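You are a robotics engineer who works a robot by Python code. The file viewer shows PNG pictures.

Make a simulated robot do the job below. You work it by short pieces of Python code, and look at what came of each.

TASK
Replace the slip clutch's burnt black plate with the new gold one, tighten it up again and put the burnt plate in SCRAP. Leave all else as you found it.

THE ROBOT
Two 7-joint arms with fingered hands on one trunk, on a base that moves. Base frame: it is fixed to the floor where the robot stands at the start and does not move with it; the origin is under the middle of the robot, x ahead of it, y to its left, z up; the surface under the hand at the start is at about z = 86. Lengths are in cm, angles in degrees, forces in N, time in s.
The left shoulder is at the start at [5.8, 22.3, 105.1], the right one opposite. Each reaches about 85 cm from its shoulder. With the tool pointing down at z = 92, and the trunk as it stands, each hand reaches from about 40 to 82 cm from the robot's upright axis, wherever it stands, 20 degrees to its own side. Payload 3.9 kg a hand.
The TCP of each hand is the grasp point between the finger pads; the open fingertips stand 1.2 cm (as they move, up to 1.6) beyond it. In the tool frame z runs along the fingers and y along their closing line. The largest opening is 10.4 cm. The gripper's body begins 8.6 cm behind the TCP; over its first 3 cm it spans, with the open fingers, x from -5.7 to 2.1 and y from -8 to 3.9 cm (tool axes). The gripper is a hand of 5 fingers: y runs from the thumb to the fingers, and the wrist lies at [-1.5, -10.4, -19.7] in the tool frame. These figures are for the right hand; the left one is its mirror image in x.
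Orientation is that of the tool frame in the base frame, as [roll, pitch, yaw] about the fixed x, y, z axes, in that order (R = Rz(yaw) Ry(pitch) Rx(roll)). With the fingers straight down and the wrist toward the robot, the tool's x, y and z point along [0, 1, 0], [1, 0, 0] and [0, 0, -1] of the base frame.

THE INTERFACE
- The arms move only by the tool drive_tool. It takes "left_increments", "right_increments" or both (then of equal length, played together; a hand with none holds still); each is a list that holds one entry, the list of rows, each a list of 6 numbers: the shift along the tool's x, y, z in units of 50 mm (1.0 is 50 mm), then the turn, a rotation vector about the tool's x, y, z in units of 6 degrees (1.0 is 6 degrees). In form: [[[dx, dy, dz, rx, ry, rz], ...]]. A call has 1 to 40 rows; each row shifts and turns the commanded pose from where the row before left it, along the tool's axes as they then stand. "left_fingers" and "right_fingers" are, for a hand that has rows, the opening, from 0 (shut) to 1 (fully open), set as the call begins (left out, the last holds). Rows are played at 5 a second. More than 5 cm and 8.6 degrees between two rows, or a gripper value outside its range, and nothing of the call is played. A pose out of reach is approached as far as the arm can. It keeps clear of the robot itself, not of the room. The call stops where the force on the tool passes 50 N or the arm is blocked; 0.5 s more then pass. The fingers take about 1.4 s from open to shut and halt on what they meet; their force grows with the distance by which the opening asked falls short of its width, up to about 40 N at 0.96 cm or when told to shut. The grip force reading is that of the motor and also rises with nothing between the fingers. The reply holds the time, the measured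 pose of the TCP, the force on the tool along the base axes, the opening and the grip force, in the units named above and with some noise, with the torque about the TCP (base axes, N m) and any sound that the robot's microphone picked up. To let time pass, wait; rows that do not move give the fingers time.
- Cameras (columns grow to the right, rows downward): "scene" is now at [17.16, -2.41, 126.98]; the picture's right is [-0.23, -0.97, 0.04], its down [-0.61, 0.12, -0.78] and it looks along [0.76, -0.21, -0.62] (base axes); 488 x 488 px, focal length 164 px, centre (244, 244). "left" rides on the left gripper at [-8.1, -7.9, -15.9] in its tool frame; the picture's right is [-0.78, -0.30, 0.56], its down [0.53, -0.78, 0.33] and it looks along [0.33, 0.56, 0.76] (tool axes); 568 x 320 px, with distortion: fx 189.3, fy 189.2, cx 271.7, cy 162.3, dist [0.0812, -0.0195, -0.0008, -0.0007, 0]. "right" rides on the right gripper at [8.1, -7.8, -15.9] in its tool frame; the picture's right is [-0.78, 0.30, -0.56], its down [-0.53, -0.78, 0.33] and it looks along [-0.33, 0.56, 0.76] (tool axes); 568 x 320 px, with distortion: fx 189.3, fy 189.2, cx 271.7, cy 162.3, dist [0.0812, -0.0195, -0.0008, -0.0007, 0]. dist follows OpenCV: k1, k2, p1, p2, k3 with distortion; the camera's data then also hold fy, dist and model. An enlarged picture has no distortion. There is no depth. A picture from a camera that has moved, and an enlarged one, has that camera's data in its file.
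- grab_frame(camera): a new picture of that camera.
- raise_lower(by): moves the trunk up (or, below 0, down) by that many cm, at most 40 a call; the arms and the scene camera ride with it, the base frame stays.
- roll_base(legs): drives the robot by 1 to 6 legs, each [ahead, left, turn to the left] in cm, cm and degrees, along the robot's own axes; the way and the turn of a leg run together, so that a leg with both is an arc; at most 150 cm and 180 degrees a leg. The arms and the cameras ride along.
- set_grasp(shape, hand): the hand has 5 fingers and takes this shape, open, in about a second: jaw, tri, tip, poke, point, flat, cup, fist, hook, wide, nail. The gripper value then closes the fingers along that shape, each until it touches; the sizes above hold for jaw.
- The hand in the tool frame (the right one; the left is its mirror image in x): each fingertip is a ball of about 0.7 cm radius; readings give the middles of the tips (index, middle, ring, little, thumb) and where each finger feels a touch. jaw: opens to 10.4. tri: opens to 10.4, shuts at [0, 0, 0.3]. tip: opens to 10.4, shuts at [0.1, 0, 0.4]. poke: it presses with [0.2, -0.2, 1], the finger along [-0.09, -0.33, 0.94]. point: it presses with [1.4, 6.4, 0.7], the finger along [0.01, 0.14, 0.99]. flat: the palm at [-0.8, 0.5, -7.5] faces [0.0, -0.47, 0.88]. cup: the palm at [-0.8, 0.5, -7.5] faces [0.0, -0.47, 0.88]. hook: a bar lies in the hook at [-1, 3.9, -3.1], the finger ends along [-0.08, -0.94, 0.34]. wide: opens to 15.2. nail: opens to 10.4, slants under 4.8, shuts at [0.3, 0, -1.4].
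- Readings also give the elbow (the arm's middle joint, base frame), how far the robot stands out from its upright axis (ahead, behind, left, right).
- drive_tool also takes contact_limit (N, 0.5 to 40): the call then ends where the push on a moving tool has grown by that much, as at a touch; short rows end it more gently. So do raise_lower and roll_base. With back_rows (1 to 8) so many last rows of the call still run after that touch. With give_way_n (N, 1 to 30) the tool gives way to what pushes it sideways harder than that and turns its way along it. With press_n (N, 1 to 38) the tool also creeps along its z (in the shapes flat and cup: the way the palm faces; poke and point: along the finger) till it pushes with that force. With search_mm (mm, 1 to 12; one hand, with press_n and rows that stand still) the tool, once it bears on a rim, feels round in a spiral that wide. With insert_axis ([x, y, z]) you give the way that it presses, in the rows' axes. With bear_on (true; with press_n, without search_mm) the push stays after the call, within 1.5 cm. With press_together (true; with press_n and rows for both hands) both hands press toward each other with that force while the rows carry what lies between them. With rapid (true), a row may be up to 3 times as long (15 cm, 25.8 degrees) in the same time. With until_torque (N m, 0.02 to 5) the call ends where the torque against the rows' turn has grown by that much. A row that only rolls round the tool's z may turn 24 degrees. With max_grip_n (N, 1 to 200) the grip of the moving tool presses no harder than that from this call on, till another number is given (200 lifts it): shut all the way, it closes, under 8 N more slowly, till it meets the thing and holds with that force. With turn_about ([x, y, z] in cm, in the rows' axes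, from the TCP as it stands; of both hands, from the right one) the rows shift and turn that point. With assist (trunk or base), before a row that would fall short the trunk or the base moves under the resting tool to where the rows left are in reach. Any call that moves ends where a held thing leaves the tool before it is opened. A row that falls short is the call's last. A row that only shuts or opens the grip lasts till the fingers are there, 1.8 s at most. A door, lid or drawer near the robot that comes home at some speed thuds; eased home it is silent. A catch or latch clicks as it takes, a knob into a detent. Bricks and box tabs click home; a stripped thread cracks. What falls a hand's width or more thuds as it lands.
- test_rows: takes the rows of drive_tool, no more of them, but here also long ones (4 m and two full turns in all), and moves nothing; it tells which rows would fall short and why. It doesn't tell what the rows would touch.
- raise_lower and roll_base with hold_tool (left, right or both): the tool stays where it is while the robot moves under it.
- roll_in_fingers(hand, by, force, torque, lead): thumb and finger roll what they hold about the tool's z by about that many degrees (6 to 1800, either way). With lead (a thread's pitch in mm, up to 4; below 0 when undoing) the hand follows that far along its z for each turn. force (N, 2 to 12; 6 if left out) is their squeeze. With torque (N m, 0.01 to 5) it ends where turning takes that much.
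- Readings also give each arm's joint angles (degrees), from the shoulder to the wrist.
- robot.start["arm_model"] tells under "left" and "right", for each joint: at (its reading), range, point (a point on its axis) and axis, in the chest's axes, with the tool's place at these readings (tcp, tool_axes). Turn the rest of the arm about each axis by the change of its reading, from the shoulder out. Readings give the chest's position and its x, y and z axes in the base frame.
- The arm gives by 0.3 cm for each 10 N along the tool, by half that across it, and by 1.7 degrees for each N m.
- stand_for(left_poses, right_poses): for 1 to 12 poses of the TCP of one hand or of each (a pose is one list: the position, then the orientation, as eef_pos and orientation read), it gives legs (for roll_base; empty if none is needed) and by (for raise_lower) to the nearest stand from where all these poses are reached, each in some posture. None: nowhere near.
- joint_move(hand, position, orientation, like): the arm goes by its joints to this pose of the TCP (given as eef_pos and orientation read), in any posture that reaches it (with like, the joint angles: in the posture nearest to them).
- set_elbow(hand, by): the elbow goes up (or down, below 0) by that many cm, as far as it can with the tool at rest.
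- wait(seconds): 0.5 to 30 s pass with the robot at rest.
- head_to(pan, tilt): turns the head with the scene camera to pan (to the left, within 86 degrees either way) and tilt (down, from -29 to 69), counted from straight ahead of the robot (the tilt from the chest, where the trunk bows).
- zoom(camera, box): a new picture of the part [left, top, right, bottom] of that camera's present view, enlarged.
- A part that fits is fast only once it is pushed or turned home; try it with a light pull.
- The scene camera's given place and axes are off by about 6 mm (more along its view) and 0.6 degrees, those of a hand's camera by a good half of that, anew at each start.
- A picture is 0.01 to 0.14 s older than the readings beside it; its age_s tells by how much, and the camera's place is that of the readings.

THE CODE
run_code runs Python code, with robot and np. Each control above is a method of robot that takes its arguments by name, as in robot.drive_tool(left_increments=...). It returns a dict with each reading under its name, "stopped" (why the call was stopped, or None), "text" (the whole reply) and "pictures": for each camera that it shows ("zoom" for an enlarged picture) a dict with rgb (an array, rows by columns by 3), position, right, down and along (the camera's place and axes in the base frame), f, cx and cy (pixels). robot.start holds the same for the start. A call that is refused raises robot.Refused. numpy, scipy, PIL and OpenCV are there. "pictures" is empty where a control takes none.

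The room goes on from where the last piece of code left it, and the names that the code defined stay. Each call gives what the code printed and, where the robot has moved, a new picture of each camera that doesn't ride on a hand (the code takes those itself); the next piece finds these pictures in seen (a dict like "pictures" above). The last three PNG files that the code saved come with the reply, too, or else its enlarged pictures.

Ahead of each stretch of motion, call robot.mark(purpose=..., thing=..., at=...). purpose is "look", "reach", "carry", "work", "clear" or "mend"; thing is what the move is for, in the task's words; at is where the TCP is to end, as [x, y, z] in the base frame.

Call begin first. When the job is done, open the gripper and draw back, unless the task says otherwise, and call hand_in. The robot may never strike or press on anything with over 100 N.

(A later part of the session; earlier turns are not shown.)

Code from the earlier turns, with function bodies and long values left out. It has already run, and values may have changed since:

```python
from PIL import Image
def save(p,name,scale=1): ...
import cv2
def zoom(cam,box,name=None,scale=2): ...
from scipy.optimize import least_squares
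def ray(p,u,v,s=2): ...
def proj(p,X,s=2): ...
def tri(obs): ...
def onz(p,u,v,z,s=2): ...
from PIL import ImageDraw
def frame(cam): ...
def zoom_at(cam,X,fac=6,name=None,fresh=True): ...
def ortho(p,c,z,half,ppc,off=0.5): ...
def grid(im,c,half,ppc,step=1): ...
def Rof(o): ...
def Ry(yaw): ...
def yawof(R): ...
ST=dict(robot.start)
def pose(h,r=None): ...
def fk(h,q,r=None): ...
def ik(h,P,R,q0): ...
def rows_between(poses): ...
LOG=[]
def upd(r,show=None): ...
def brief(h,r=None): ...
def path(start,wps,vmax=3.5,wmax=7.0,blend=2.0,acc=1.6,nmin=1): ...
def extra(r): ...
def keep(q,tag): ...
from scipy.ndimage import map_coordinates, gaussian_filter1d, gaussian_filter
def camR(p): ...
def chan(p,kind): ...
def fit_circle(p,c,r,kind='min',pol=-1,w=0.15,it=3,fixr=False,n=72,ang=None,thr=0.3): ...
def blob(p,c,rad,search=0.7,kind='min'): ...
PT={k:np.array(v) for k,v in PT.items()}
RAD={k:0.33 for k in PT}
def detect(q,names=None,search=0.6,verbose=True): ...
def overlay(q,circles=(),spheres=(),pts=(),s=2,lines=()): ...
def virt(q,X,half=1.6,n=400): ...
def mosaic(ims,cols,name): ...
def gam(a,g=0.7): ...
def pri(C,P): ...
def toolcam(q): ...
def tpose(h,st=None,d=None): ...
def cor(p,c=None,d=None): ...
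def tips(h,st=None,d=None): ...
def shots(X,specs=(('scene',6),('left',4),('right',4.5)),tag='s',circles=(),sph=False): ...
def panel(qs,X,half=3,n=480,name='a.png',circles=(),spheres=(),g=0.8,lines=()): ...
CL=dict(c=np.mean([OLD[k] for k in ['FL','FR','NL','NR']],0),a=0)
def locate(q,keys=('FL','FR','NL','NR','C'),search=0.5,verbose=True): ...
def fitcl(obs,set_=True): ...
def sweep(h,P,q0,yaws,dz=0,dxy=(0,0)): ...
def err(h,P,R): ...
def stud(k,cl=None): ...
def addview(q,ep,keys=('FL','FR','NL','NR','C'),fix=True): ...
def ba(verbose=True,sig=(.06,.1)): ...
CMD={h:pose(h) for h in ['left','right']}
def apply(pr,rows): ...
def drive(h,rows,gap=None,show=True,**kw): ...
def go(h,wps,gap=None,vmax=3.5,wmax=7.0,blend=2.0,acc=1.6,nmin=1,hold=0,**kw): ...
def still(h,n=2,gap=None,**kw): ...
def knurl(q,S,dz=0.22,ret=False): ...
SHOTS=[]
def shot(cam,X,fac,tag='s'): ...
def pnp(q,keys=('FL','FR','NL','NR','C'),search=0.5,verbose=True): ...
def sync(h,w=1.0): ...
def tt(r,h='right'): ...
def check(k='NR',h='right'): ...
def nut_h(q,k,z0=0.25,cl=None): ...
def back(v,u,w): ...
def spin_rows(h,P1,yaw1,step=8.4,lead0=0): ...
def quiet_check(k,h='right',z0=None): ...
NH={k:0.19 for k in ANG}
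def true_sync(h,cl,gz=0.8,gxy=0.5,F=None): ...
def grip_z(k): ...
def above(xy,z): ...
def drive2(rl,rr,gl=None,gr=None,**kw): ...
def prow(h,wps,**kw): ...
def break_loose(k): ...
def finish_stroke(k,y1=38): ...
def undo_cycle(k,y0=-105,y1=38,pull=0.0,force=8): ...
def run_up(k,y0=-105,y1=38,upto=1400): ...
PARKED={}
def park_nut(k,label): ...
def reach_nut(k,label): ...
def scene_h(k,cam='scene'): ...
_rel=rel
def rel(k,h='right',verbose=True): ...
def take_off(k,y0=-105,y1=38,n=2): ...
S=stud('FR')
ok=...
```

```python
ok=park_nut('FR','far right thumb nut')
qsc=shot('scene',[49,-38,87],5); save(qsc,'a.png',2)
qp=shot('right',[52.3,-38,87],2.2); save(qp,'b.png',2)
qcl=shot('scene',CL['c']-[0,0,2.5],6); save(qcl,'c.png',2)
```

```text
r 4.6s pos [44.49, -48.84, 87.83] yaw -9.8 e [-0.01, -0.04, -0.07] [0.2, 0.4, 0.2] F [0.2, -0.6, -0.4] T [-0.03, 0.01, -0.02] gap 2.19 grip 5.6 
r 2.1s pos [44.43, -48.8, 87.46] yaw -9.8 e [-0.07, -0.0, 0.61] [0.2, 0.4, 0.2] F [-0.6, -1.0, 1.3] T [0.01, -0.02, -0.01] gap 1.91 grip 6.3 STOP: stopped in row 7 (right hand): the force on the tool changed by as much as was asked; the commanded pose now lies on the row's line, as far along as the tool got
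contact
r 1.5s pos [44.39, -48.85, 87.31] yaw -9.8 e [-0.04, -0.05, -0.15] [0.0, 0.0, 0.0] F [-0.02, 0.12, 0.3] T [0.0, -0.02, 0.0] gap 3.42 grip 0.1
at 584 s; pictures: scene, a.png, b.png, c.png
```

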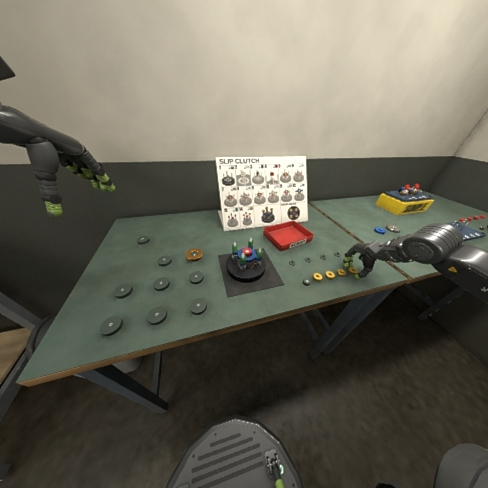

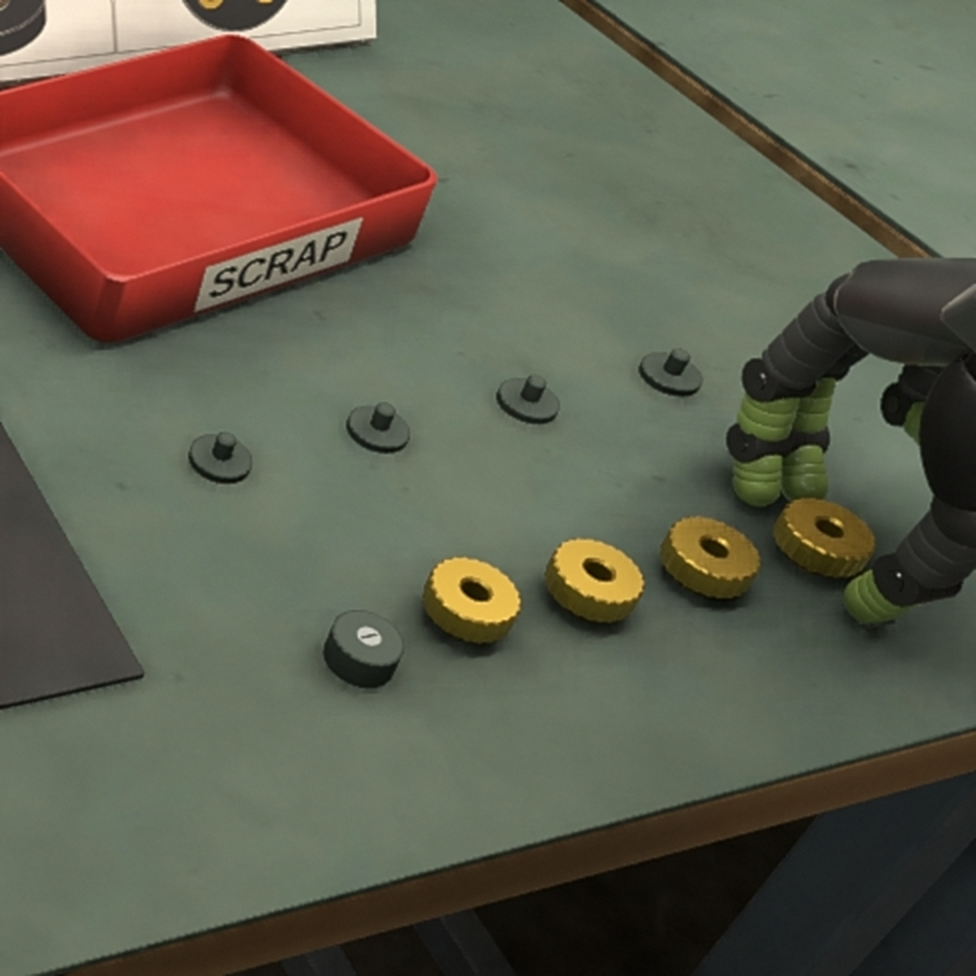

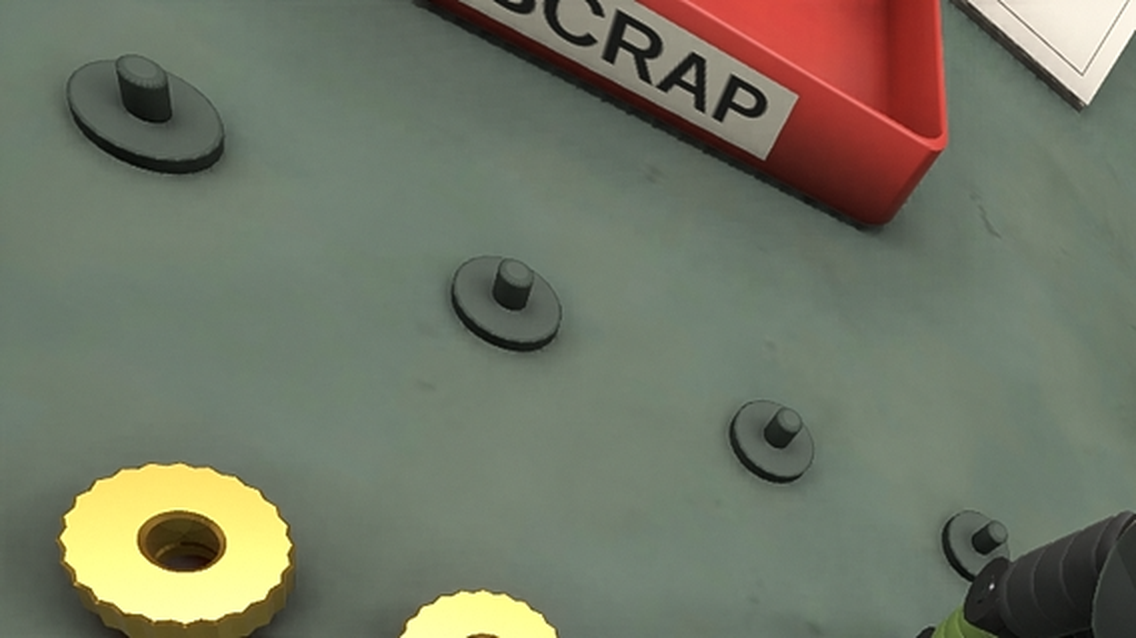

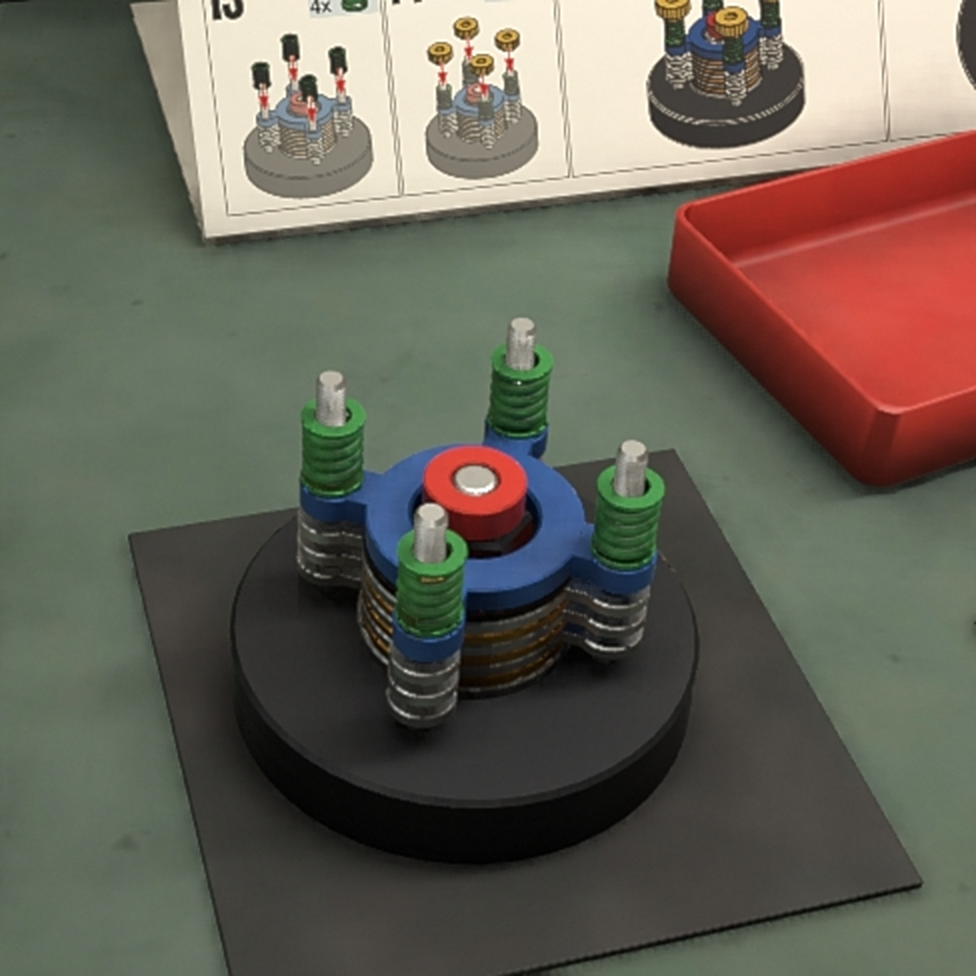

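```python
PEG=[]
for a,b in zip([(225,439),(384,409),(535,383),(679,355)],[(141,73),(514,272),(787,420),(996,531)]):
    X,e=tri([(cor(qsc),*a),(cor(qp),*b)]); PEG.append(X); print('peg',X,e)
print('nut top',tri([(cor(qsc),475,589),(cor(qp),180,540)]))
print('post',onz(cor(qsc),370,636,PT['post'][2]),PT['post'])
print('pegbase',tri([(cor(qsc),378,426),(cor(qp),506,298)]))
o=locate(qcl); clS=fitcl([o],False)
def unwrap(q,c,r,z0,z1,span=70,ppc=100,g=0.6):
    p=cor(q); a0=np.degrees(np.arctan2(*(p['position']-c)[1::-1])); th=np.radians(a0+np.linspace(-span,span,int(np.radians(2*span)*r*ppc))); z=np.linspace(z1,z0,int((z1-z0)*ppc))
    X=np.stack([np.broadcast_to(c[0]+r*np.cos(th),(len(z),len(th))),np.broadcast_to(c[1]+r*np.sin(th),(len(z),len(th))),np.broadcast_to(z[:,None],(len(z),len(th)))],-1)
    uv=(proj(p,X,1)-.5).astype(np.float32); I=Image.fromarray(gam(cv2.remap(p['rgb'],uv[...,0],uv[...,1],cv2.INTER_CUBIC),g)); d=ImageDraw.Draw(I,'RGBA')
    for zz in np.arange(np.ceil(z0*2)/2,z1,0.5): d.line([0,(z1-zz)*ppc,I.width,(z1-zz)*ppc],fill=(0,255,255,90)); d.text((2,(z1-zz)*ppc-11),'%g'%zz,fill=(255,255,0))
    return I
ims=[unwrap(qcl,clS['c'],2.9,88,96.5),unwrap(qcl,stud('NL',clS),0.8,88,96.5,span=88),unwrap(qcl,stud('NR',clS),0.8,88,96.5,span=88)]
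M=Image.new('RGB',(sum(i.width for i in ims),ims[0].height)); x=0
for i in ims: M.paste(i,(x,0)); x+=i.width
M.save('a.png')
```

```text
peg [ 52.57  -30.455  87.144] [0.017 0.017]
peg [ 52.853 -36.934  87.181] [0.014 0.014]
peg [ 53.138 -43.452  87.113] [0.01 0.01]
peg [ 53.447 -49.981  87.149] [0.002 0.002]
nut top (array([ 44.372, -35.072,  87.504]), array([0.011, 0.011]))
post [ 43.569 -30.921  87.183] [ 43.565 -30.894  87.183]
pegbase (array([ 52.816, -36.929,  86.363]), array([0.012, 0.012]))
scene {'FL': [55.58, -10.25], 'FR': [56.96, -15.75], 'NL': [50.08, -11.61], 'NR': [51.45, -17.11], 'C': [53.49, -13.69]}
clutch [ 53.513 -13.682  96.11 ] 13.96 maxres 0.023
at 584 s; pictures: a.png
```

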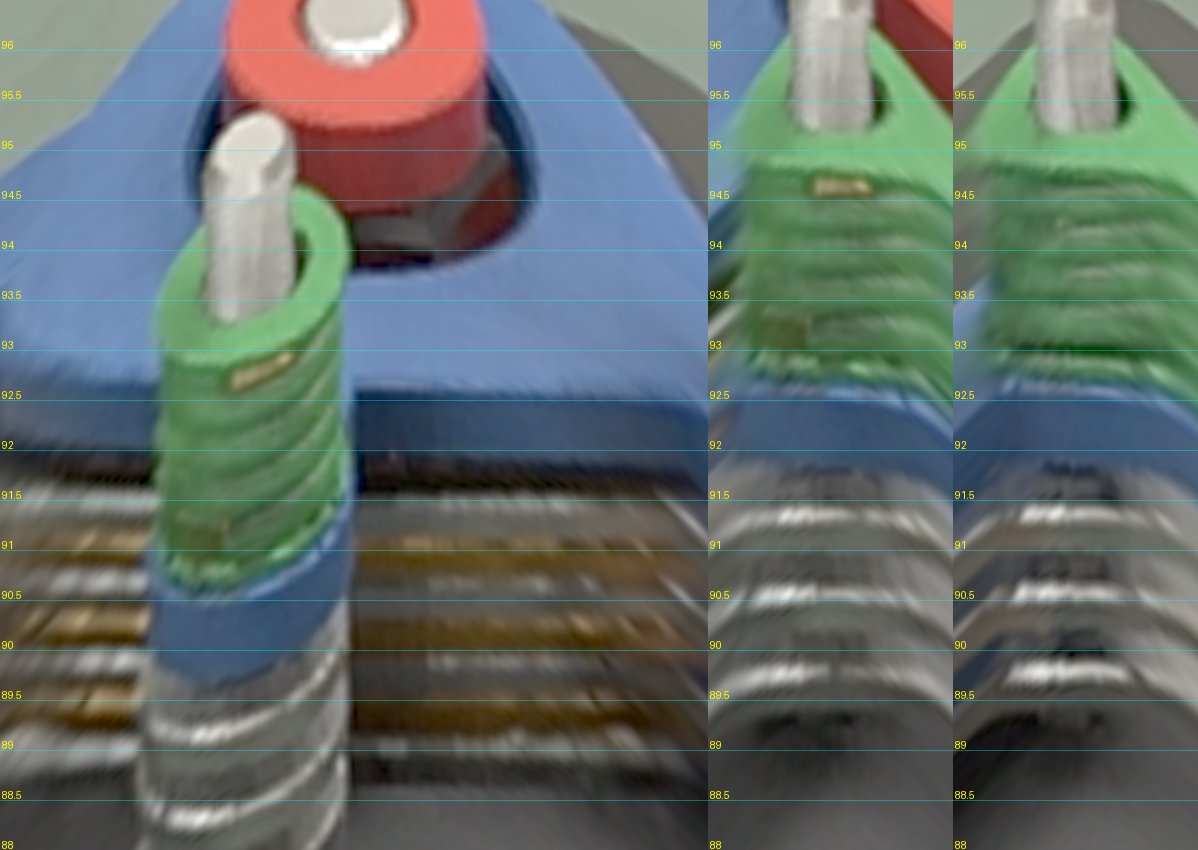

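```python
SY=14; SZ=94.7; PEGY=-5
for i in range(4): PEG[i][2]=87.15
def relS(verbose=True,h='right',fac=2.6,cen=None):
    """offset of the clutch in the frame of this hand's reading, from the bare stud tops"""
    q=shot(h,CL['c'] if cen is None else cen,fac); p=cor(q); obs=[]
    for k in ('FL','FR','NL','NR','C'):
        if k!='C' and NH[k]<1.6: continue
        X=stud(k); u,v=proj(p,X,1)
        if not(8<u<560 and 8<v<311): continue
        best=None
        for kind,pol,r0 in (('min',-1,RAD[k]),):
            c,sc=blob(p,X,r0,0.45)
            f=fit_circle(p,c,r0,kind=kind,pol=pol,w=0.13)
            if f is not None and f[2]>0.55 and abs(f[1]-r0)<0.05 and sc>0.45: best=f
        if best: obs.append((k,X,proj(p,best[0],1)))
    if not obs: print('relS: nothing'); return dict(c=CL['c']+[0.03,-0.07,0.05],a=CL['a'],q=q,n=0)
    X=np.array([a for _,a,_ in obs]); uv=np.array([b for _,_,b in obs]); dep=(X-p['position'])@p['along']
    s=least_squares(lambda d:np.r_[((proj(p,X+d,1)-uv)*(dep/p['f']/.015)[:,None]).ravel(),(d[2]-0.05)/0.06],np.zeros(3),loss='soft_l1',f_scale=2); d=s.x
    if verbose: print('    seen',[o[0] for o in obs],'d',d.round(2),'res %.1f'%np.abs(s.fun[:-1]).max())
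    return dict(c=CL['c']+d,a=CL['a'],q=q,n=len(obs))
def in_tool(X,cl=None,h='right'):
    P,R=pose(h); return R.T@(np.array(X)+(cl['c']-CL['c'] if cl else 0)-P)
def reach_spring(k,label,up=4):
    S=stud(k); P0,R_0=CMD['right']
    robot.mark(purpose='reach',thing=label,at=[S[0],S[1],SZ])
    wps=[(P0+[0,0,up],R_0),(above(P0[:2]*.6+S[:2]*.4,100),Ry(5)),(above(S,100),Ry(SY)),(above(S,97.6),Ry(SY))]
    r=go('right',wps,blend=4,vmax=3.2,acc=1.0)
    cl=relS(); print('    stud in tool',in_tool(S,cl).round(2)); true_sync('right',cl,gz=.6,gxy=.7)
    r=go('right',[(above(S,96.6),Ry(SY)),(above(S,SZ),Ry(SY))],vmax=1,acc=.7,blend=.5,gap=2.6,contact_limit=5)
    cl=relS(); print('    stud in tool',in_tool(S,cl).round(2)); true_sync('right',cl,gz=.5,gxy=.4); return cl
cl=reach_spring('NR','near right spring of the slip clutch'); print(ST['right_fingertips'])
S=stud('NR'); panel({c:shot(c,S-[0,0,1.5],f) for c,f in [('scene',6),('right',4)]},S-[0,0,1.5],half=3.5,n=520,g=0.7)
```

```text
r 4.2s pos [51.62, -17.14, 97.49] yaw 13.6 e [0.18, -0.02, -0.11] [0.1, 0.0, -0.4] F [-0.7, 0.0, 1.0] T [-0.02, 0.02, 0.01] gap 3.44 grip 0.1 
    seen ['FL', 'NL', 'C'] d [ 0.07 -0.05  0.11] res 0.9
    stud in tool [-0.01 -0.11  1.27]
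r 1.6s pos [51.5, -17.21, 94.57] yaw 13.7 e [0.06, -0.09, -0.13] [0.1, 0.0, -0.3] F [-0.5, -0.7, 0.4] T [0.0, 0.01, 0.01] gap 2.56 grip 0.1 
    seen ['FL', 'NL', 'NR', 'C'] d [-0.05 -0.07  0.07] res 28.5
    stud in tool [ 0.05 -0.11 -1.61]
[[0.83, 1.99, 0.38], [-0.86, 1.91, 0.38], [-2.59, -0.71, -5.53], [-3.64, -0.83, -6.13], [-0.01, -2.07, 0.36]]
at 590 s; pictures: scene, a.png
```

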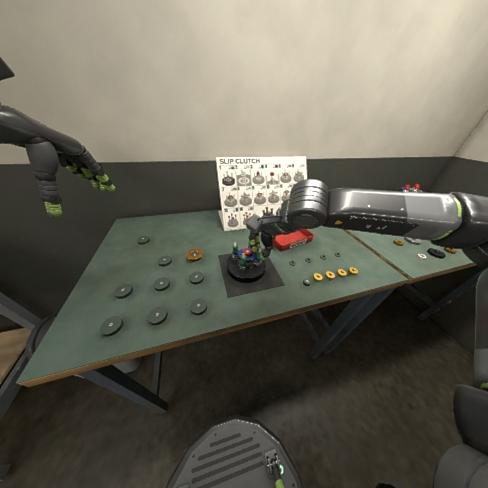

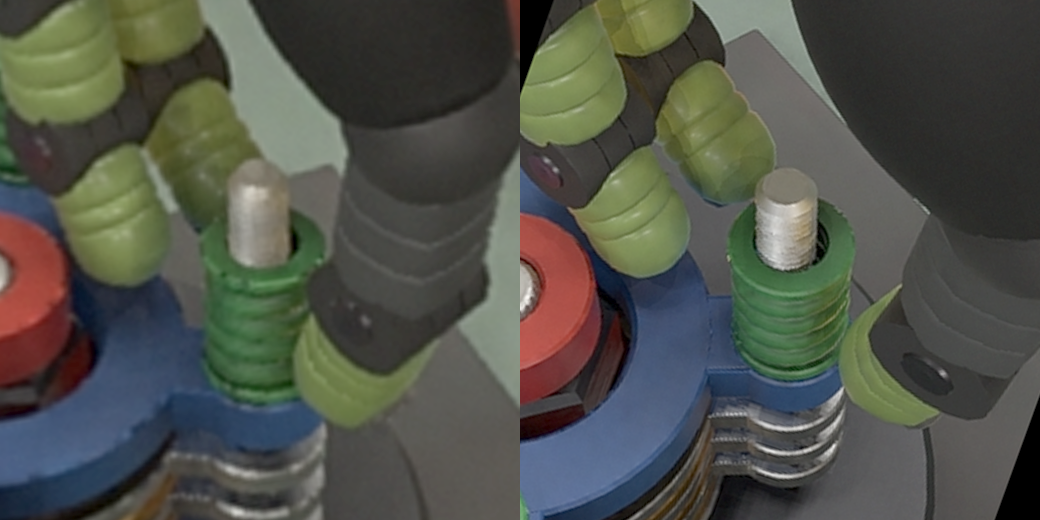

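```python
OFFS=np.array([0,0.12,0])
def lift_spring(k,label,i):
    S=stud(k); R=Ry(SY); xy=(S-R@OFFS)[:2]
    r=drive('right',rows_between([CMD['right'],(above(xy,SZ),R)])+[[0.]*6]*3,gap=0,max_grip_n=8); tt(r)
    if not r.get('right_touch') or r['right_finger_gap']<0.3: print('no grip'); return False
    pg=PEG[i]; robot.mark(purpose='carry',thing=label,at=[pg[0],pg[1],88.5])
    r=go('right',[(above(xy,SZ+4.2),R)],vmax=0.8,acc=0.4,contact_limit=5)
    if r['stopped']: return False
    R2=Ry(PEGY); xy2=(pg-R2@OFFS)[:2]
    r=go('right',[(above(xy,100),R),(above(xy*.35+xy2*.65,98.5),Ry(2)),(above(xy2,94),R2),(above(xy2,91.0),R2)],blend=3,vmax=3,acc=1); tt(r)
    return not r['stopped']
ok=lift_spring('NR','near right spring',0)
P=pose('right')[0]; qs={c:shot(c,P-[0,0,2],f) for c,f in [('scene',6),('right',3.5)]}; panel(qs,P-[0,0,2],half=3.5,n=600,g=0.7,circles=[(PEG[0],.3),(PEG[0]-[0,0,.78],1.1)])
```

```text
r 1.3s pos [51.35, -17.26, 94.65] yaw 13.7 e [0.03, -0.11, -0.05] [0.1, 0.0, -0.3] F [-0.17, 0.07, 0.01] T [0.0, 0.0, 0.01] gap 0.88 grip 5.5 
    tips [[0.83, 1.03, 0.42], [-0.89, 1.1, 0.39], [0.0, -1.29, 0.27]] touch [[0.37, 0.69, 0.41], [-0.49, 0.75, 0.38], [-0.12, -0.81, 0.33]]
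r 2.2s pos [51.36, -17.14, 98.95] yaw 13.7 e [0.04, 0.01, 0.05] [0.1, 0.0, -0.3] F [-0.3, 0.0, -0.6] T [-0.03, 0.0, 0.01] gap 0.86 grip 6.4 
r 2.4s pos [52.48, -30.66, 90.95] yaw -4.9 e [0.03, -0.22, -0.05] [0.1, -0.3, 0.1] F [0.1, 0.3, 0.0] T [-0.02, -0.01, 0.01] gap 0.69 grip 5.5 
    tips [[0.88, 1.01, 0.4], [-0.95, 0.96, 0.34], [0.0, -1.29, 0.27]] touch [[0.48, 0.75, 0.41], [-0.53, 0.87, 0.28], [-0.04, -0.68, 0.25]]
at 596 s; pictures: scene, a.png
```

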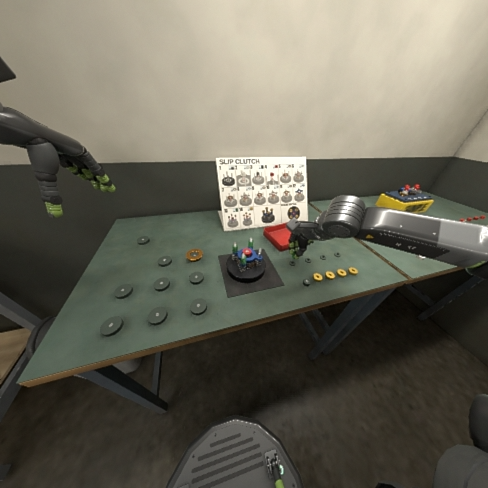

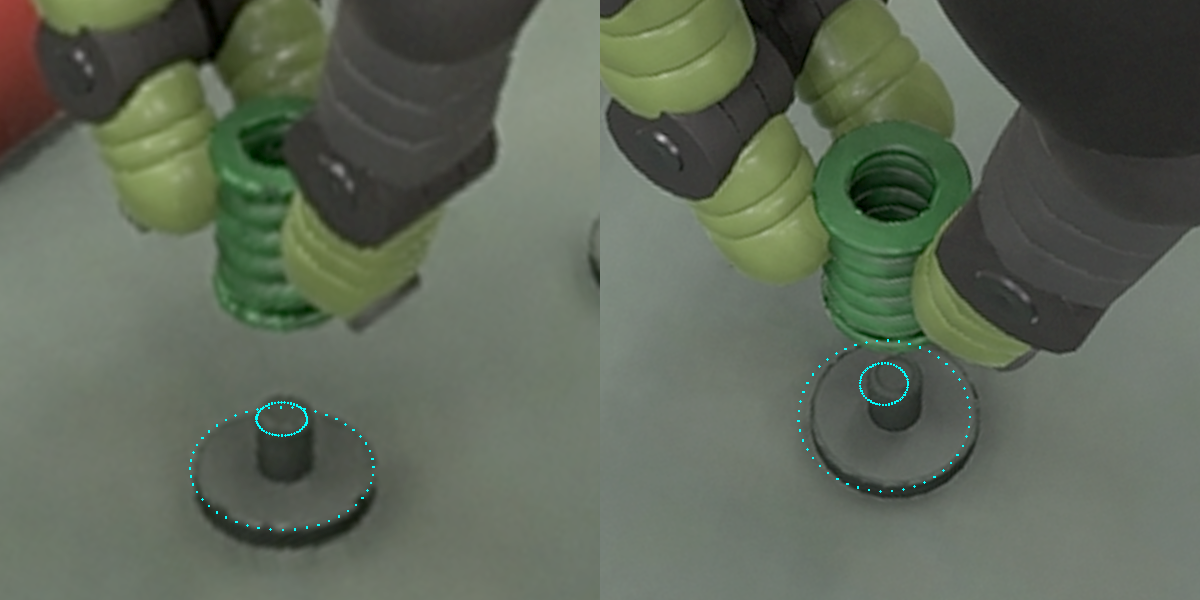

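```python
def fit_model(qs,model,x0,prior,w=0.15,iters=4,show=None):
    """model(x)-> list of (cam, points Nx3, normals Nx3, channel, polarity); edge search along the normals"""
    x=np.array(x0,float); ims={}
    for it in range(iters):
        tg=[]
        for j,(cam,X,N,kind,pol) in enumerate(model(x)):
            p=cor(qs[cam]); im=ims.setdefault((cam,kind),chan(p,kind)); s=np.linspace(-w,w,31); H,W=im.shape
            uv0=proj(p,X,1); t=np.gradient(uv0,axis=0); t/=np.linalg.norm(t,axis=1)[:,None]+1e-9; n=np.stack([t[:,1],-t[:,0]],1)
            n*=np.sign(((proj(p,X+N*.01,1)-uv0)*n).sum(1))[:,None]; sc=p['f']/((X-p['position'])@p['along'])
            uv=uv0[:,None]+n[:,None]*(s[None,:]*sc[:,None])[...,None]-.5
            v=map_coordinates(im,[uv[...,1],uv[...,0]],order=1,mode='nearest'); g=gaussian_filter1d(v,1.3*0.15/w,axis=1,order=1,mode='nearest'); g=np.abs(g) if pol==0 else pol*g
            k=g[:,1:-1].argmax(1)+1; i=np.arange(len(X)); gm=g[i,k]; den=g[i,k-1]-2*gm+g[i,k+1]; dk=np.where(den<0,.5*(g[i,k-1]-g[i,k+1])/np.where(den<0,den,-1),0).clip(-1,1)
            e=uv0+n*(np.interp(k+dk,np.arange(31),s)*sc)[:,None]; ok=(gm>0.35*np.percentile(gm,70))&(k>1)&(k<29)&(uv0>2).all(1)&(uv0<[W-2,H-2]).all(1)
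            tg.append((p,e,n,sc,ok))
        def f(x):
            return np.concatenate([(((proj(p,m[1],1)-e)*n).sum(1)/sc)[ok]/0.02 for m,(p,e,n,sc,ok) in zip(model(x),tg)]+[prior(x)])
        s_=least_squares(f,x,loss='cauchy',f_scale=1.0); x=s_.x; w=max(w*0.7,0.07)
    n_all=sum(len(t[4]) for t in tg); q=(np.abs(s_.fun[:len(s_.fun)-len(prior(x))])<1.5).sum()/n_all
    return x,q
def ring(c,r,axis=(0,0,1),a=(0,360),cam=None,n=40):
    """a: angles counted from the side that faces the camera"""
    z=np.array(axis,float); z/=np.linalg.norm(z); e1=(cam-c) if cam is not None else np.array([1.,0,0]); e1=e1-z*(e1@z); e1/=np.linalg.norm(e1); e2=np.cross(z,e1)
    th=np.radians(np.linspace(a[0],a[1],n)); U=np.outer(np.cos(th),e1)+np.outer(np.sin(th),e2); return c+r*U,U
def draw_model(qs,model,x,X,half=2.5,n=560,name='a.png',g=0.7,ret=False):
    ims=[]
    for cam,q in qs.items():
        v=virt(q,X,half,n); I=Image.fromarray(gam(v['rgb'],g)); d=ImageDraw.Draw(I)
        for m in model(x):
            if m[0]==cam:
                for u,w_ in proj(v,m[1],1): d.ellipse([u-.9,w_-.9,u+.9,w_+.9],fill=(255,0,255))
        ims.append(I)
    if ret: return ims
    mosaic(ims,len(ims),name)
def spring_fit(q,ztop=0.0,h='right',hidden_bottom=False):
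    P,R=pose(h); cam=cor(q)['position']
    def model(x):
        top=P+R@x[:3]; ax=-R@np.array([x[3],x[4],1.]); ax/=np.linalg.norm(ax); bot=top-2.2*ax
        return [(h,)+ring(top,0.46,ax,(-170,170),cam,50)+('G',0),(h,)+ring(top,0.82,ax,(100,260),cam,30)+('R',0),(h,)+ring(top,0.82,ax,(-80,20),cam,20)+('G',-1),(h,)+ring(bot+.04*ax,0.82,ax,(-85,15),cam,30)+('green',-1)]
    best=None
    for dx,dy in ((0,0),(.12,0),(-.12,0),(0,.12),(0,-.12)):
        x,qq=fit_model({h:q},model,[dx,0.1+dy,ztop,0,0],lambda x:np.r_[(x[2]-ztop)/0.02,x[3:]/0.05],w=0.2)
        if best is None or qq>best[1]: best=(x,qq)
    x,qq=best; print('    spring top in tool',x[:3].round(2),'tilt',np.degrees(x[3:]).round(1),'bottom',(x[:2]+2.2*x[3:]).round(2),'q %.2f'%qq)
    return x,model
_chan=chan
def chan(p,kind): return p['rgb'][...,1].astype(float) if kind=='G' else _chan(p,kind)
def peg_fit(q,pg,h='right'):
    cam=cor(q)['position']
    def model(x):
        c=pg+x-[0,0,0.80]
        return [(h,)+ring(c-[0,0,.2],1.05,(0,0,1),(-75,75),cam,40)+('gray',1),(h,)+ring(c-[0,0,.03],1.05,(0,0,1),(-70,70),cam,40)+('gray',-1),(h,)+ring(c,0.31,(0,0,1),(-80,80),cam,20)+('gray',1)]
    best=None
    for dx,dy in ((0,0),(.15,0),(-.15,0),(0,.15),(0,-.15),(-.15,-.15),(.15,-.15)):
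        x,qq=fit_model({h:q},model,[dx,dy,0.03],lambda x:np.r_[(x[2]-0.03)/0.01],w=0.15)
        if best is None or qq>best[1]: best=(x,qq)
    print('    peg d',best[0].round(2),'q %.2f'%best[1]); return best[0],model
va=virt(qs['scene'],P-[0,0,2],3.5,600); vb=virt(qs['right'],P-[0,0,2],3.5,600); Pp,Rr=pose('right')
for nme,a,b in [('top',(277,143),(294,186)),('bot',(281,285),(288,293)),('peg',(285,412),(294,378))]:
    X,e=tri([(va,2*a[0],2*a[1]),(vb,2*b[0],2*b[1])]); print(nme,X,e,Rr.T@(X-Pp))
q=shot('right',P-[0,0,2],4); xs,ms=spring_fit(q,-0.2); dp,mp=peg_fit(q,PEG[0])
draw_model({'right':q},lambda x:ms(xs)+mp(dp),None,P-[0,0,2],n=800)
```

```text
top [ 52.409 -30.369  91.511] [0.082 0.082] [ 0.285 -0.093 -0.561]
bot [ 52.53  -30.459  89.264] [0.034 0.034] [0.202 0.024 1.687]
peg [ 52.479 -30.484  87.324] [0.042 0.042] [ 0.169 -0.035  3.626]
    spring top in tool [ 0.25 -0.13 -0.64] tilt [-2.6  1.7] bottom [ 0.15 -0.07] q 0.88
    peg d [-0.1  -0.1   0.03] q 0.59
at 596 s; pictures: a.png
```

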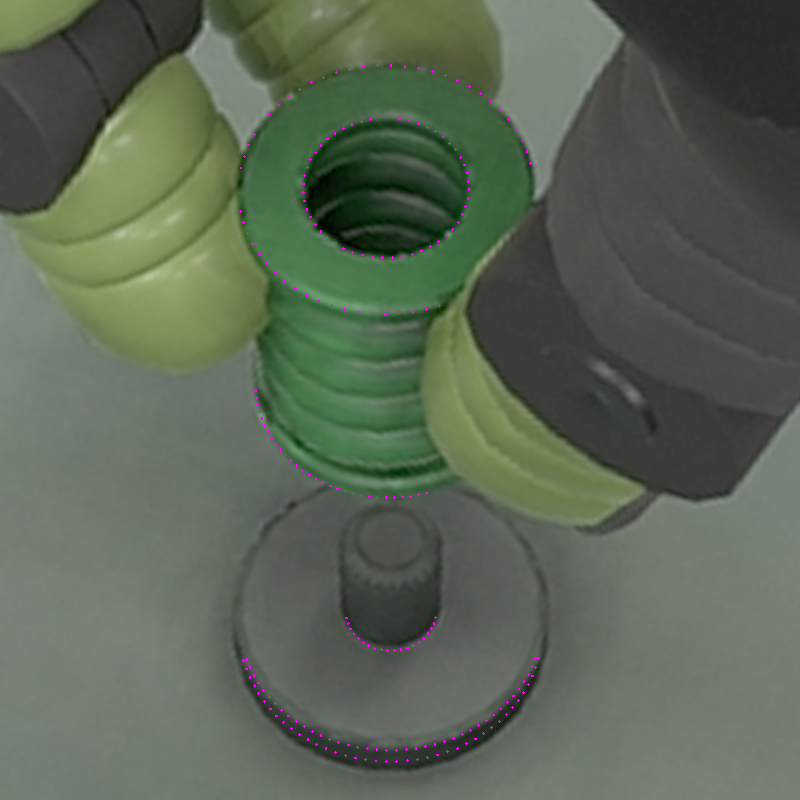

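```python
def fit_model(qs,model,x0,prior,w=0.15,iters=4):
    x=np.array(x0,float); ims={}
    for it in range(iters):
        tg=[]
        for j,(cam,X,N,kind,pol) in enumerate(model(x)):
            p=cor(qs[cam]); 
            if (cam,kind) not in ims: ims[cam,kind]=chan(p,kind)
            im=ims[cam,kind]; s=np.linspace(-w,w,31); H,W=im.shape
            uv0=proj(p,X,1); t=np.gradient(uv0,axis=0); t/=np.linalg.norm(t,axis=1)[:,None]+1e-9; n=np.stack([t[:,1],-t[:,0]],1)
            n*=np.sign(((proj(p,X+N*.01,1)-uv0)*n).sum(1))[:,None]; sc=p['f']/((X-p['position'])@p['along'])
            uv=uv0[:,None]+n[:,None]*(s[None,:]*sc[:,None])[...,None]-.5
            v=map_coordinates(im,[uv[...,1],uv[...,0]],order=1,mode='nearest'); g=gaussian_filter1d(v,1.3*0.15/w,axis=1,order=1,mode='nearest'); g=np.abs(g) if pol==0 else pol*g
            k=g[:,1:-1].argmax(1)+1; i=np.arange(len(X)); gm=g[i,k]; den=g[i,k-1]-2*gm+g[i,k+1]; dk=np.where(den<0,.5*(g[i,k-1]-g[i,k+1])/np.where(den<0,den,-1),0).clip(-1,1)
            e=uv0+n*(np.interp(k+dk,np.arange(31),s)*sc)[:,None]; ok=(gm>0.35*np.percentile(gm,70))&(k>1)&(k<29)&(uv0>2).all(1)&(uv0<[W-2,H-2]).all(1)
            tg.append((p,e,n,sc,ok))
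        raw=lambda x:np.concatenate([(((proj(p,m[1],1)-e)*n).sum(1)/sc)[ok]/0.02 for m,(p,e,n,sc,ok) in zip(model(x),tg)])
        def f(x):
            a=raw(x); return np.r_[0.4*np.sign(a)*np.sqrt(np.log1p(a*a)),prior(x)]
        x=least_squares(f,x,max_nfev=12).x; w=max(w*0.7,0.07)
    return x,(np.abs(raw(x))<1.5).sum()/sum(len(t[4]) for t in tg)
def spring_fit(q,ztop=-0.2,h='right'):
    P,R=pose(h,q['st']); cam=cor(q)['position']
    def model(x):
        top=P+R@x[:3]; ax=-R@np.array([x[3],x[4],1.]); ax/=np.linalg.norm(ax); bot=top-2.2*ax
        return [(h,)+ring(top,0.47,ax,(-170,170),cam,50)+('G',0),(h,)+ring(top,0.84,ax,(100,260),cam,30)+('R',0),(h,)+ring(top,0.84,ax,(-80,20),cam,20)+('G',-1),(h,)+ring(bot+.04*ax,0.83,ax,(-85,15),cam,30)+('green',-1)]
    best=None
    for dx,dy in ((0,0),(.12,0),(-.12,0),(0,.12),(0,-.12)):
        x,qq=fit_model({h:q},model,[dx,0.1+dy,ztop,0,0],lambda x:np.r_[(x[2]-ztop)/0.04,x[3:]/0.08,(x[:2]+(0.35-x[2])*x[3:]-[0,0.1])/0.05],w=0.2)
        if best is None or qq>best[1]: best=(x,qq)
    x,qq=best; print('    spring top in tool',x[:3].round(2),'tilt',np.degrees(x[3:]).round(1),'bottom',(x[:2]+2.2*x[3:]).round(2),'q %.2f'%qq)
    return x,model
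def peg_fit(q,pg,h='right'):
    cam=cor(q)['position']
    def model(x):
        c=pg+x-[0,0,0.80]
        return [(h,)+ring(c-[0,0,.27],1.05,(0,0,1),(-75,75),cam,40)+('gray',1),(h,)+ring(c-[0,0,.03],1.05,(0,0,1),(-70,70),cam,40)+('gray',-1),(h,)+ring(c,0.34,(0,0,1),(-80,80),cam,20)+('gray',1)]
    best=None
    for dx,dy in ((0,0),(.15,0),(-.15,0),(0,.15),(0,-.15),(-.15,-.15),(.15,-.15)):
        x,qq=fit_model({h:q},model,[dx,dy,0.03],lambda x:np.r_[(x[2]-0.03)/0.01],w=0.15)
        if best is None or qq>best[1]: best=(x,qq)
    print('    peg d',best[0].round(2),'q %.2f'%best[1]); return best[0],model
xs,ms=spring_fit(q,-0.25); dp,mp=peg_fit(q,PEG[0])
def peg_offset(xs,dp,pg):
    P,R=pose('right'); bot=P+R@(xs[:3]+2.2*np.r_[xs[3:],1]); o=pg+dp-bot; print('    offset to peg',o.round(2)); return o
o=peg_offset(xs,dp,PEG[0])
def lower(h,o,first,total,limit=2.5,step=0.2):
    """shift by o (base, level) over the first stretch down, then straight down, stopping at a touch"""
    P0,R=CMD[h]; n1=max(2,int(round(first/0.45))); ps=[(P0,R)]+[(P0+np.r_[np.array(o[:2])*min(1,(i+1)/(n1-1)),-first*(i+1)/n1],R) for i in range(n1)]
    P1=ps[-1][0]; n2=int(np.ceil((total-first)/step)); ps+=[(P1-[0,0,(total-first)*(i+1)/n2],R) for i in range(n2)]
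    return drive(h,rows_between(ps),contact_limit=limit)
r=lower('right',o*0.8,-o[2]-0.3,-o[2]+0.8+0.3); tt(r)
P=pose('right')[0]; print('bottom z',P[2]-xs[2]-2.2)
qs={c:shot(c,P-[0,0,1],f) for c,f in [('scene',6),('right',4)]}; panel(qs,P-[0,0,1],half=3,n=500,g=0.7)
```

```text
spring top in tool [ 0.05  0.07 -0.24] tilt [-1.7  1.1] bottom [-0.02  0.11] q 0.86
    peg d [-0.11 -0.09  0.03] q 0.71
    offset to peg [-0.13  0.14 -1.81]
r 2.6s pos [52.28, -30.48, 88.46] yaw -4.9 e [-0.06, -0.15, 0.37] [-0.0, -0.3, 0.1] F [1.5, -0.5, -0.1] T [0.0, 0.01, 0.02] gap 0.7 grip 7.6 STOP: stopped in row 10 (right hand): the force on the tool changed by as much as was asked; the commanded pose now lies on the row's line, as far along as the tool got
    tips [[0.88, 1.01, 0.4], [-0.87, 1.06, 0.37], [-0.02, -1.25, 0.33]] touch [[0.5, 0.71, 0.25], [-0.49, 0.75, 0.39], [-0.08, -0.62, 0.31]]
bottom z 86.50434126979368
at 599 s; pictures: scene, a.png
```

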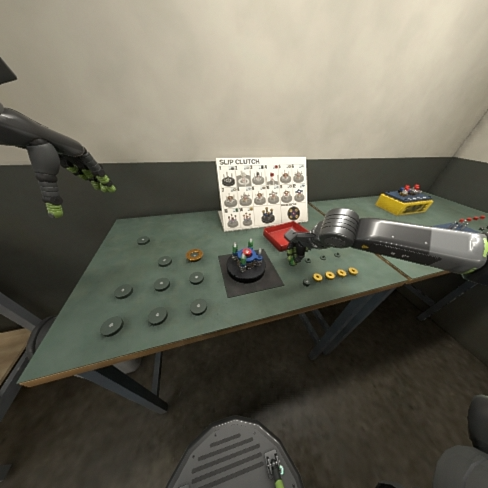

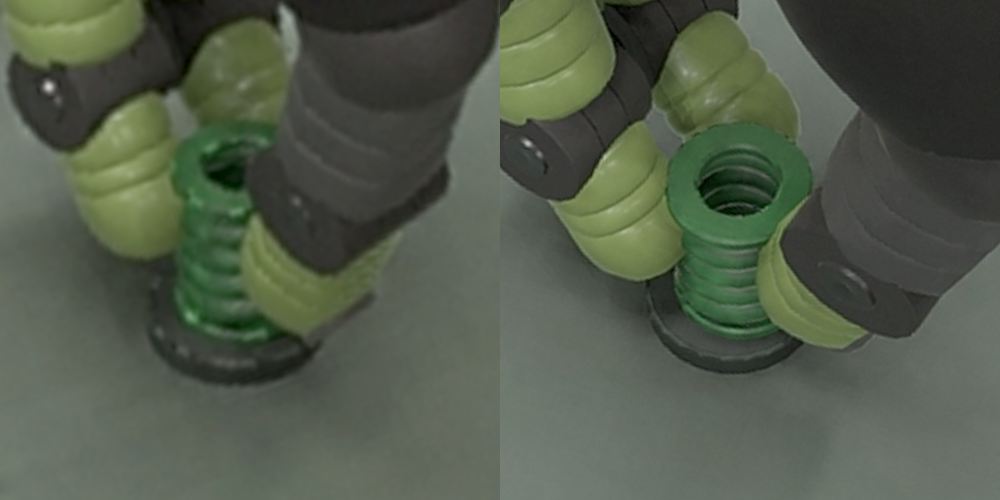

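```python
def move_spring(k,label,i):
    cl=reach_spring(k,label)
    e=in_tool(stud(k),cl)
    if np.abs(e[:2]).max()>0.35 or LOG[-1]['stopped']: print('off'); return False
    ztop=pose('right')[0][2]-(cl['c'][2]-CL['c'][2])-94.82
    if not lift_spring(k,label,i): return False
    P=pose('right')[0]; q=shot('right',P-[0,0,2],4); xs,ms=spring_fit(q,ztop-0.05); dp,mp=peg_fit(q,PEG[i])
    draw_model({'right':q},lambda x:ms(xs)+mp(dp),None,P-[0,0,2],n=500,name='b.png')
    o=peg_offset(xs,dp,PEG[i])
    if np.abs(o[:2]).max()>0.5: return False
    r=lower('right',o*0.8,-o[2]-0.3,-o[2]+0.8+0.3)
    P=pose('right')[0]; zb=P[2]-xs[2]-2.2; print('bottom z',zb)
    panel({c:shot(c,P-[0,0,1],f) for c,f in [('scene',6),('right',4)]},P-[0,0,1],half=3,n=400,g=0.7)
    return zb<86.7
def let_go(label,gap,h='right'):
    P=pose(h)[0]; robot.mark(purpose='clear',thing=label,at=[P[0],P[1],P[2]+3]); return drive(h,[[0.]*6],gap=gap)
r=let_go('near right spring',2.8)
ok=move_spring('FR','far right spring',1); print(ok)
```

```text
r 1.6s pos [52.27, -30.45, 88.5] yaw -4.9 e [-0.01, 0.03, 0.04] [0.1, -0.0, 0.0] F [0.29, 0.04, -0.04] T [-0.02, -0.02, 0.02] gap 2.64 grip 0.1 
r 2.7s pos [57.21, -15.91, 97.54] yaw 13.4 e [0.27, -0.16, -0.06] [-0.3, 0.2, -0.6] F [0.3, -0.6, -0.3] T [-0.03, 0.0, 0.0] gap 2.65 grip 0.1 
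    seen ['FL', 'NL', 'NR'] d [ 0.07 -0.15  0.03] res 0.2
    stud in tool [ 0.06 -0.19  1.4 ]
r 1.8s pos [56.91, -15.79, 94.65] yaw 13.4 e [-0.03, -0.04, -0.05] [-0.3, 0.3, -0.6] F [0.1, -0.5, 0.4] T [-0.01, -0.04, 0.07] gap 2.48 grip 0.0 
    seen ['FL', 'NL', 'NR', 'C'] d [-0.03 -0.14  0.05] res 2.5
    stud in tool [-0.1  -0.04 -1.51]
r 1.3s pos [56.82, -15.79, 94.58] yaw 13.5 e [-0.0, -0.01, -0.12] [-0.3, 0.2, -0.5] F [0.45, 0.62, 0.35] T [-0.01, -0.01, -0.01] gap 0.69 grip 5.9 
    tips [[0.78, 0.87, 0.45], [-0.81, 1.07, 0.53], [0.04, -1.12, 0.26]] touch [[0.5, 0.56, 0.4], [-0.73, 0.63, 0.34], [-0.27, -0.73, 0.45]]
r 2.4s pos [56.84, -15.9, 98.92] yaw 13.4 e [0.02, -0.12, 0.02] [-0.3, 0.2, -0.6] F [-0.6, 0.4, -1.2] T [-0.01, -0.01, -0.05] gap 0.46 grip 5.2 
r 3.3s pos [52.49, -37.18, 91.08] yaw -5.4 e [-0.24, -0.26, 0.08] [-0.4, 0.2, -0.4] F [0.0, -0.3, -0.5] T [-0.02, -0.02, 0.0] gap 0.76 grip 5.8 
    tips [[0.87, 0.87, 0.41], [-0.77, 1.08, 0.36], [0.11, -1.22, 0.32]] touch [[0.66, 0.52, 0.43], [-0.58, 0.66, 0.43], [-0.06, -0.7, 0.31]]
    spring top in tool [-0.17  0.06 -0.32] tilt [ 2.4 -0. ] bottom [-0.07  0.06] q 0.95
    peg d [-0.07 -0.14  0.03] q 0.61
    offset to peg [ 0.25  0.2  -2.02]
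r 3.1s pos [52.75, -36.85, 88.09] yaw -5.4 e [-0.18, -0.09, 0.21] [-0.4, 0.2, -0.4] F [-0.4, -0.8, 0.9] T [0.02, -0.05, 0.0] gap 0.6 grip 7.2 STOP: stopped in row 11 (right hand): the force on the tool changed by as much as was asked; the commanded pose now lies on the row's line, as far along as the tool got
bottom z 86.20687075981176
True
at 615 s; pictures: scene, b.png, a.png
```

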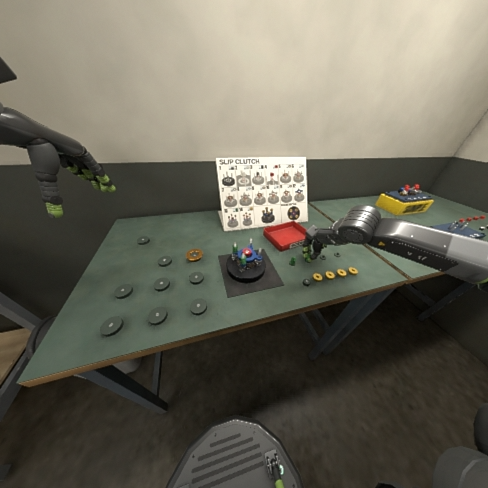

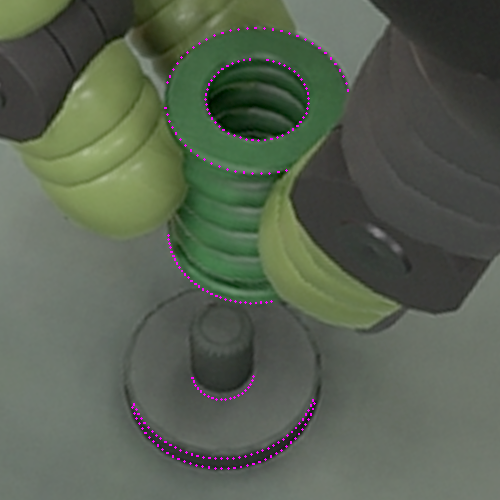

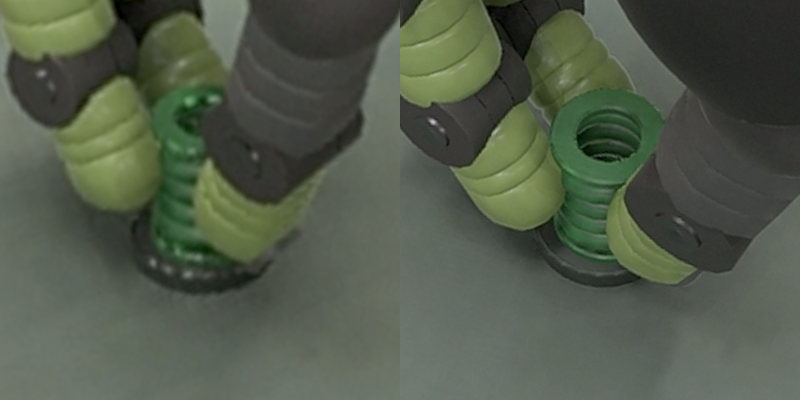

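```python
r=let_go('far right spring',2.8)
ok=move_spring('FL','far left spring',2); print(ok)
if ok:
    Image.open('a.png').save('c.png')
    r=let_go('far left spring',2.8)
    ok=move_spring('NL','near left spring',3); print(ok)
```

```text
r 1.7s pos [52.75, -36.86, 88.08] yaw -5.4 e [0.0, -0.01, -0.01] [0.0, 0.0, 0.0] F [-0.13, 0.05, 0.21] T [-0.03, -0.02, -0.01] gap 2.64 grip 0.2 
r 4.3s pos [55.56, -10.33, 97.65] yaw 13.9 e [-0.01, -0.08, 0.05] [0.4, 0.1, -0.1] F [0.1, 0.0, 0.4] T [-0.02, -0.01, 0.03] gap 2.64 grip 0.0 
    seen ['FL', 'NL', 'NR', 'C'] d [-0.05 -0.13  0.06] res 1.7
    stud in tool [-0.05 -0.05  1.48]
r 1.9s pos [55.48, -10.32, 94.83] yaw 13.9 e [-0.09, -0.07, 0.13] [0.4, 0.1, -0.1] F [-1.1, 1.5, 0.6] T [-0.05, 0.0, 0.0] gap 2.47 grip 0.1 
    seen ['FL', 'NL', 'NR'] d [-0.04 -0.14  0.01] res 29.1
    stud in tool [-0.07  0.04 -1.29]
r 1.2s pos [55.47, -10.32, 94.61] yaw 13.9 e [0.01, -0.04, -0.09] [0.4, 0.1, -0.1] F [0.21, 0.14, 0.57] T [0.01, 0.03, -0.04] gap 0.79 grip 5.6 
    tips [[0.91, 1.08, 0.39], [-0.91, 1.15, 0.41], [0.12, -1.31, 0.27]] touch [[0.55, 0.85, 0.41], [-0.45, 0.8, 0.43], [0.1, -0.6, 0.37]]
r 2.4s pos [55.39, -10.3, 98.94] yaw 13.9 e [-0.07, -0.02, 0.04] [0.4, 0.1, -0.1] F [-0.9, 0.4, -0.4] T [0.02, 0.01, 0.0] gap 0.68 grip 5.4 
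r 4.4s pos [53.09, -43.41, 91.05] yaw -4.8 e [0.07, 0.03, 0.05] [0.3, 0.1, 0.2] F [0.2, 0.7, 0.6] T [0.01, 0.03, -0.03] gap 0.69 grip 5.5 
    tips [[0.83, 1.05, 0.4], [-0.98, 1.02, 0.36], [0.0, -1.2, 0.32]] touch [[0.45, 0.73, 0.31], [-0.55, 0.76, 0.37], [0.05, -0.59, 0.26]]
    spring top in tool [-0.12  0.15 -0.12] tilt [1.3 0.1] bottom [-0.07  0.16] q 0.92
    peg d [-0.12 -0.07  0.03] q 0.74
    offset to peg [-0.22 -0.04 -1.79]
r 2.7s pos [52.84, -43.52, 88.29] yaw -4.8 e [-0.0, -0.05, 0.18] [0.3, 0.1, 0.2] F [0.6, -1.4, 0.1] T [-0.03, -0.01, 0.0] gap 0.61 grip 7.2 STOP: stopped in row 10 (right hand): the force on the tool changed by as much as was asked; the commanded pose now lies on the row's line, as far along as the tool got
bottom z 86.2075269716279
True
r 1.7s pos [52.86, -43.49, 88.28] yaw -4.8 e [0.02, 0.03, -0.01] [0.0, 0.0, 0.0] F [0.28, -0.48, 0.04] T [-0.03, -0.03, 0.02] gap 2.76 grip 0.2 
r 4.5s pos [50.15, -11.53, 97.59] yaw 13.9 e [0.08, 0.09, -0.01] [0.1, 0.0, -0.1] F [-0.4, 0.4, -0.3] T [0.01, 0.0, -0.03] gap 2.78 grip 0.1 
    seen ['NL', 'C'] d [ 0.05 -0.1   0.05] res 0.5
    stud in tool [-0.17 -0.07  1.43]
r 1.7s pos [50.18, -11.75, 94.69] yaw 14.0 e [0.11, -0.13, -0.01] [0.1, 0.0, 0.0] F [0.1, 0.1, -0.1] T [-0.01, 0.01, -0.01] gap 2.71 grip 0.1 
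    seen ['NL', 'C'] d [-0.4   0.3   0.11] res 22.7
    stud in tool [ 0.54 -0.39 -1.53]
off
False
at 641 s; pictures: scene, b.png, a.png, c.png
```

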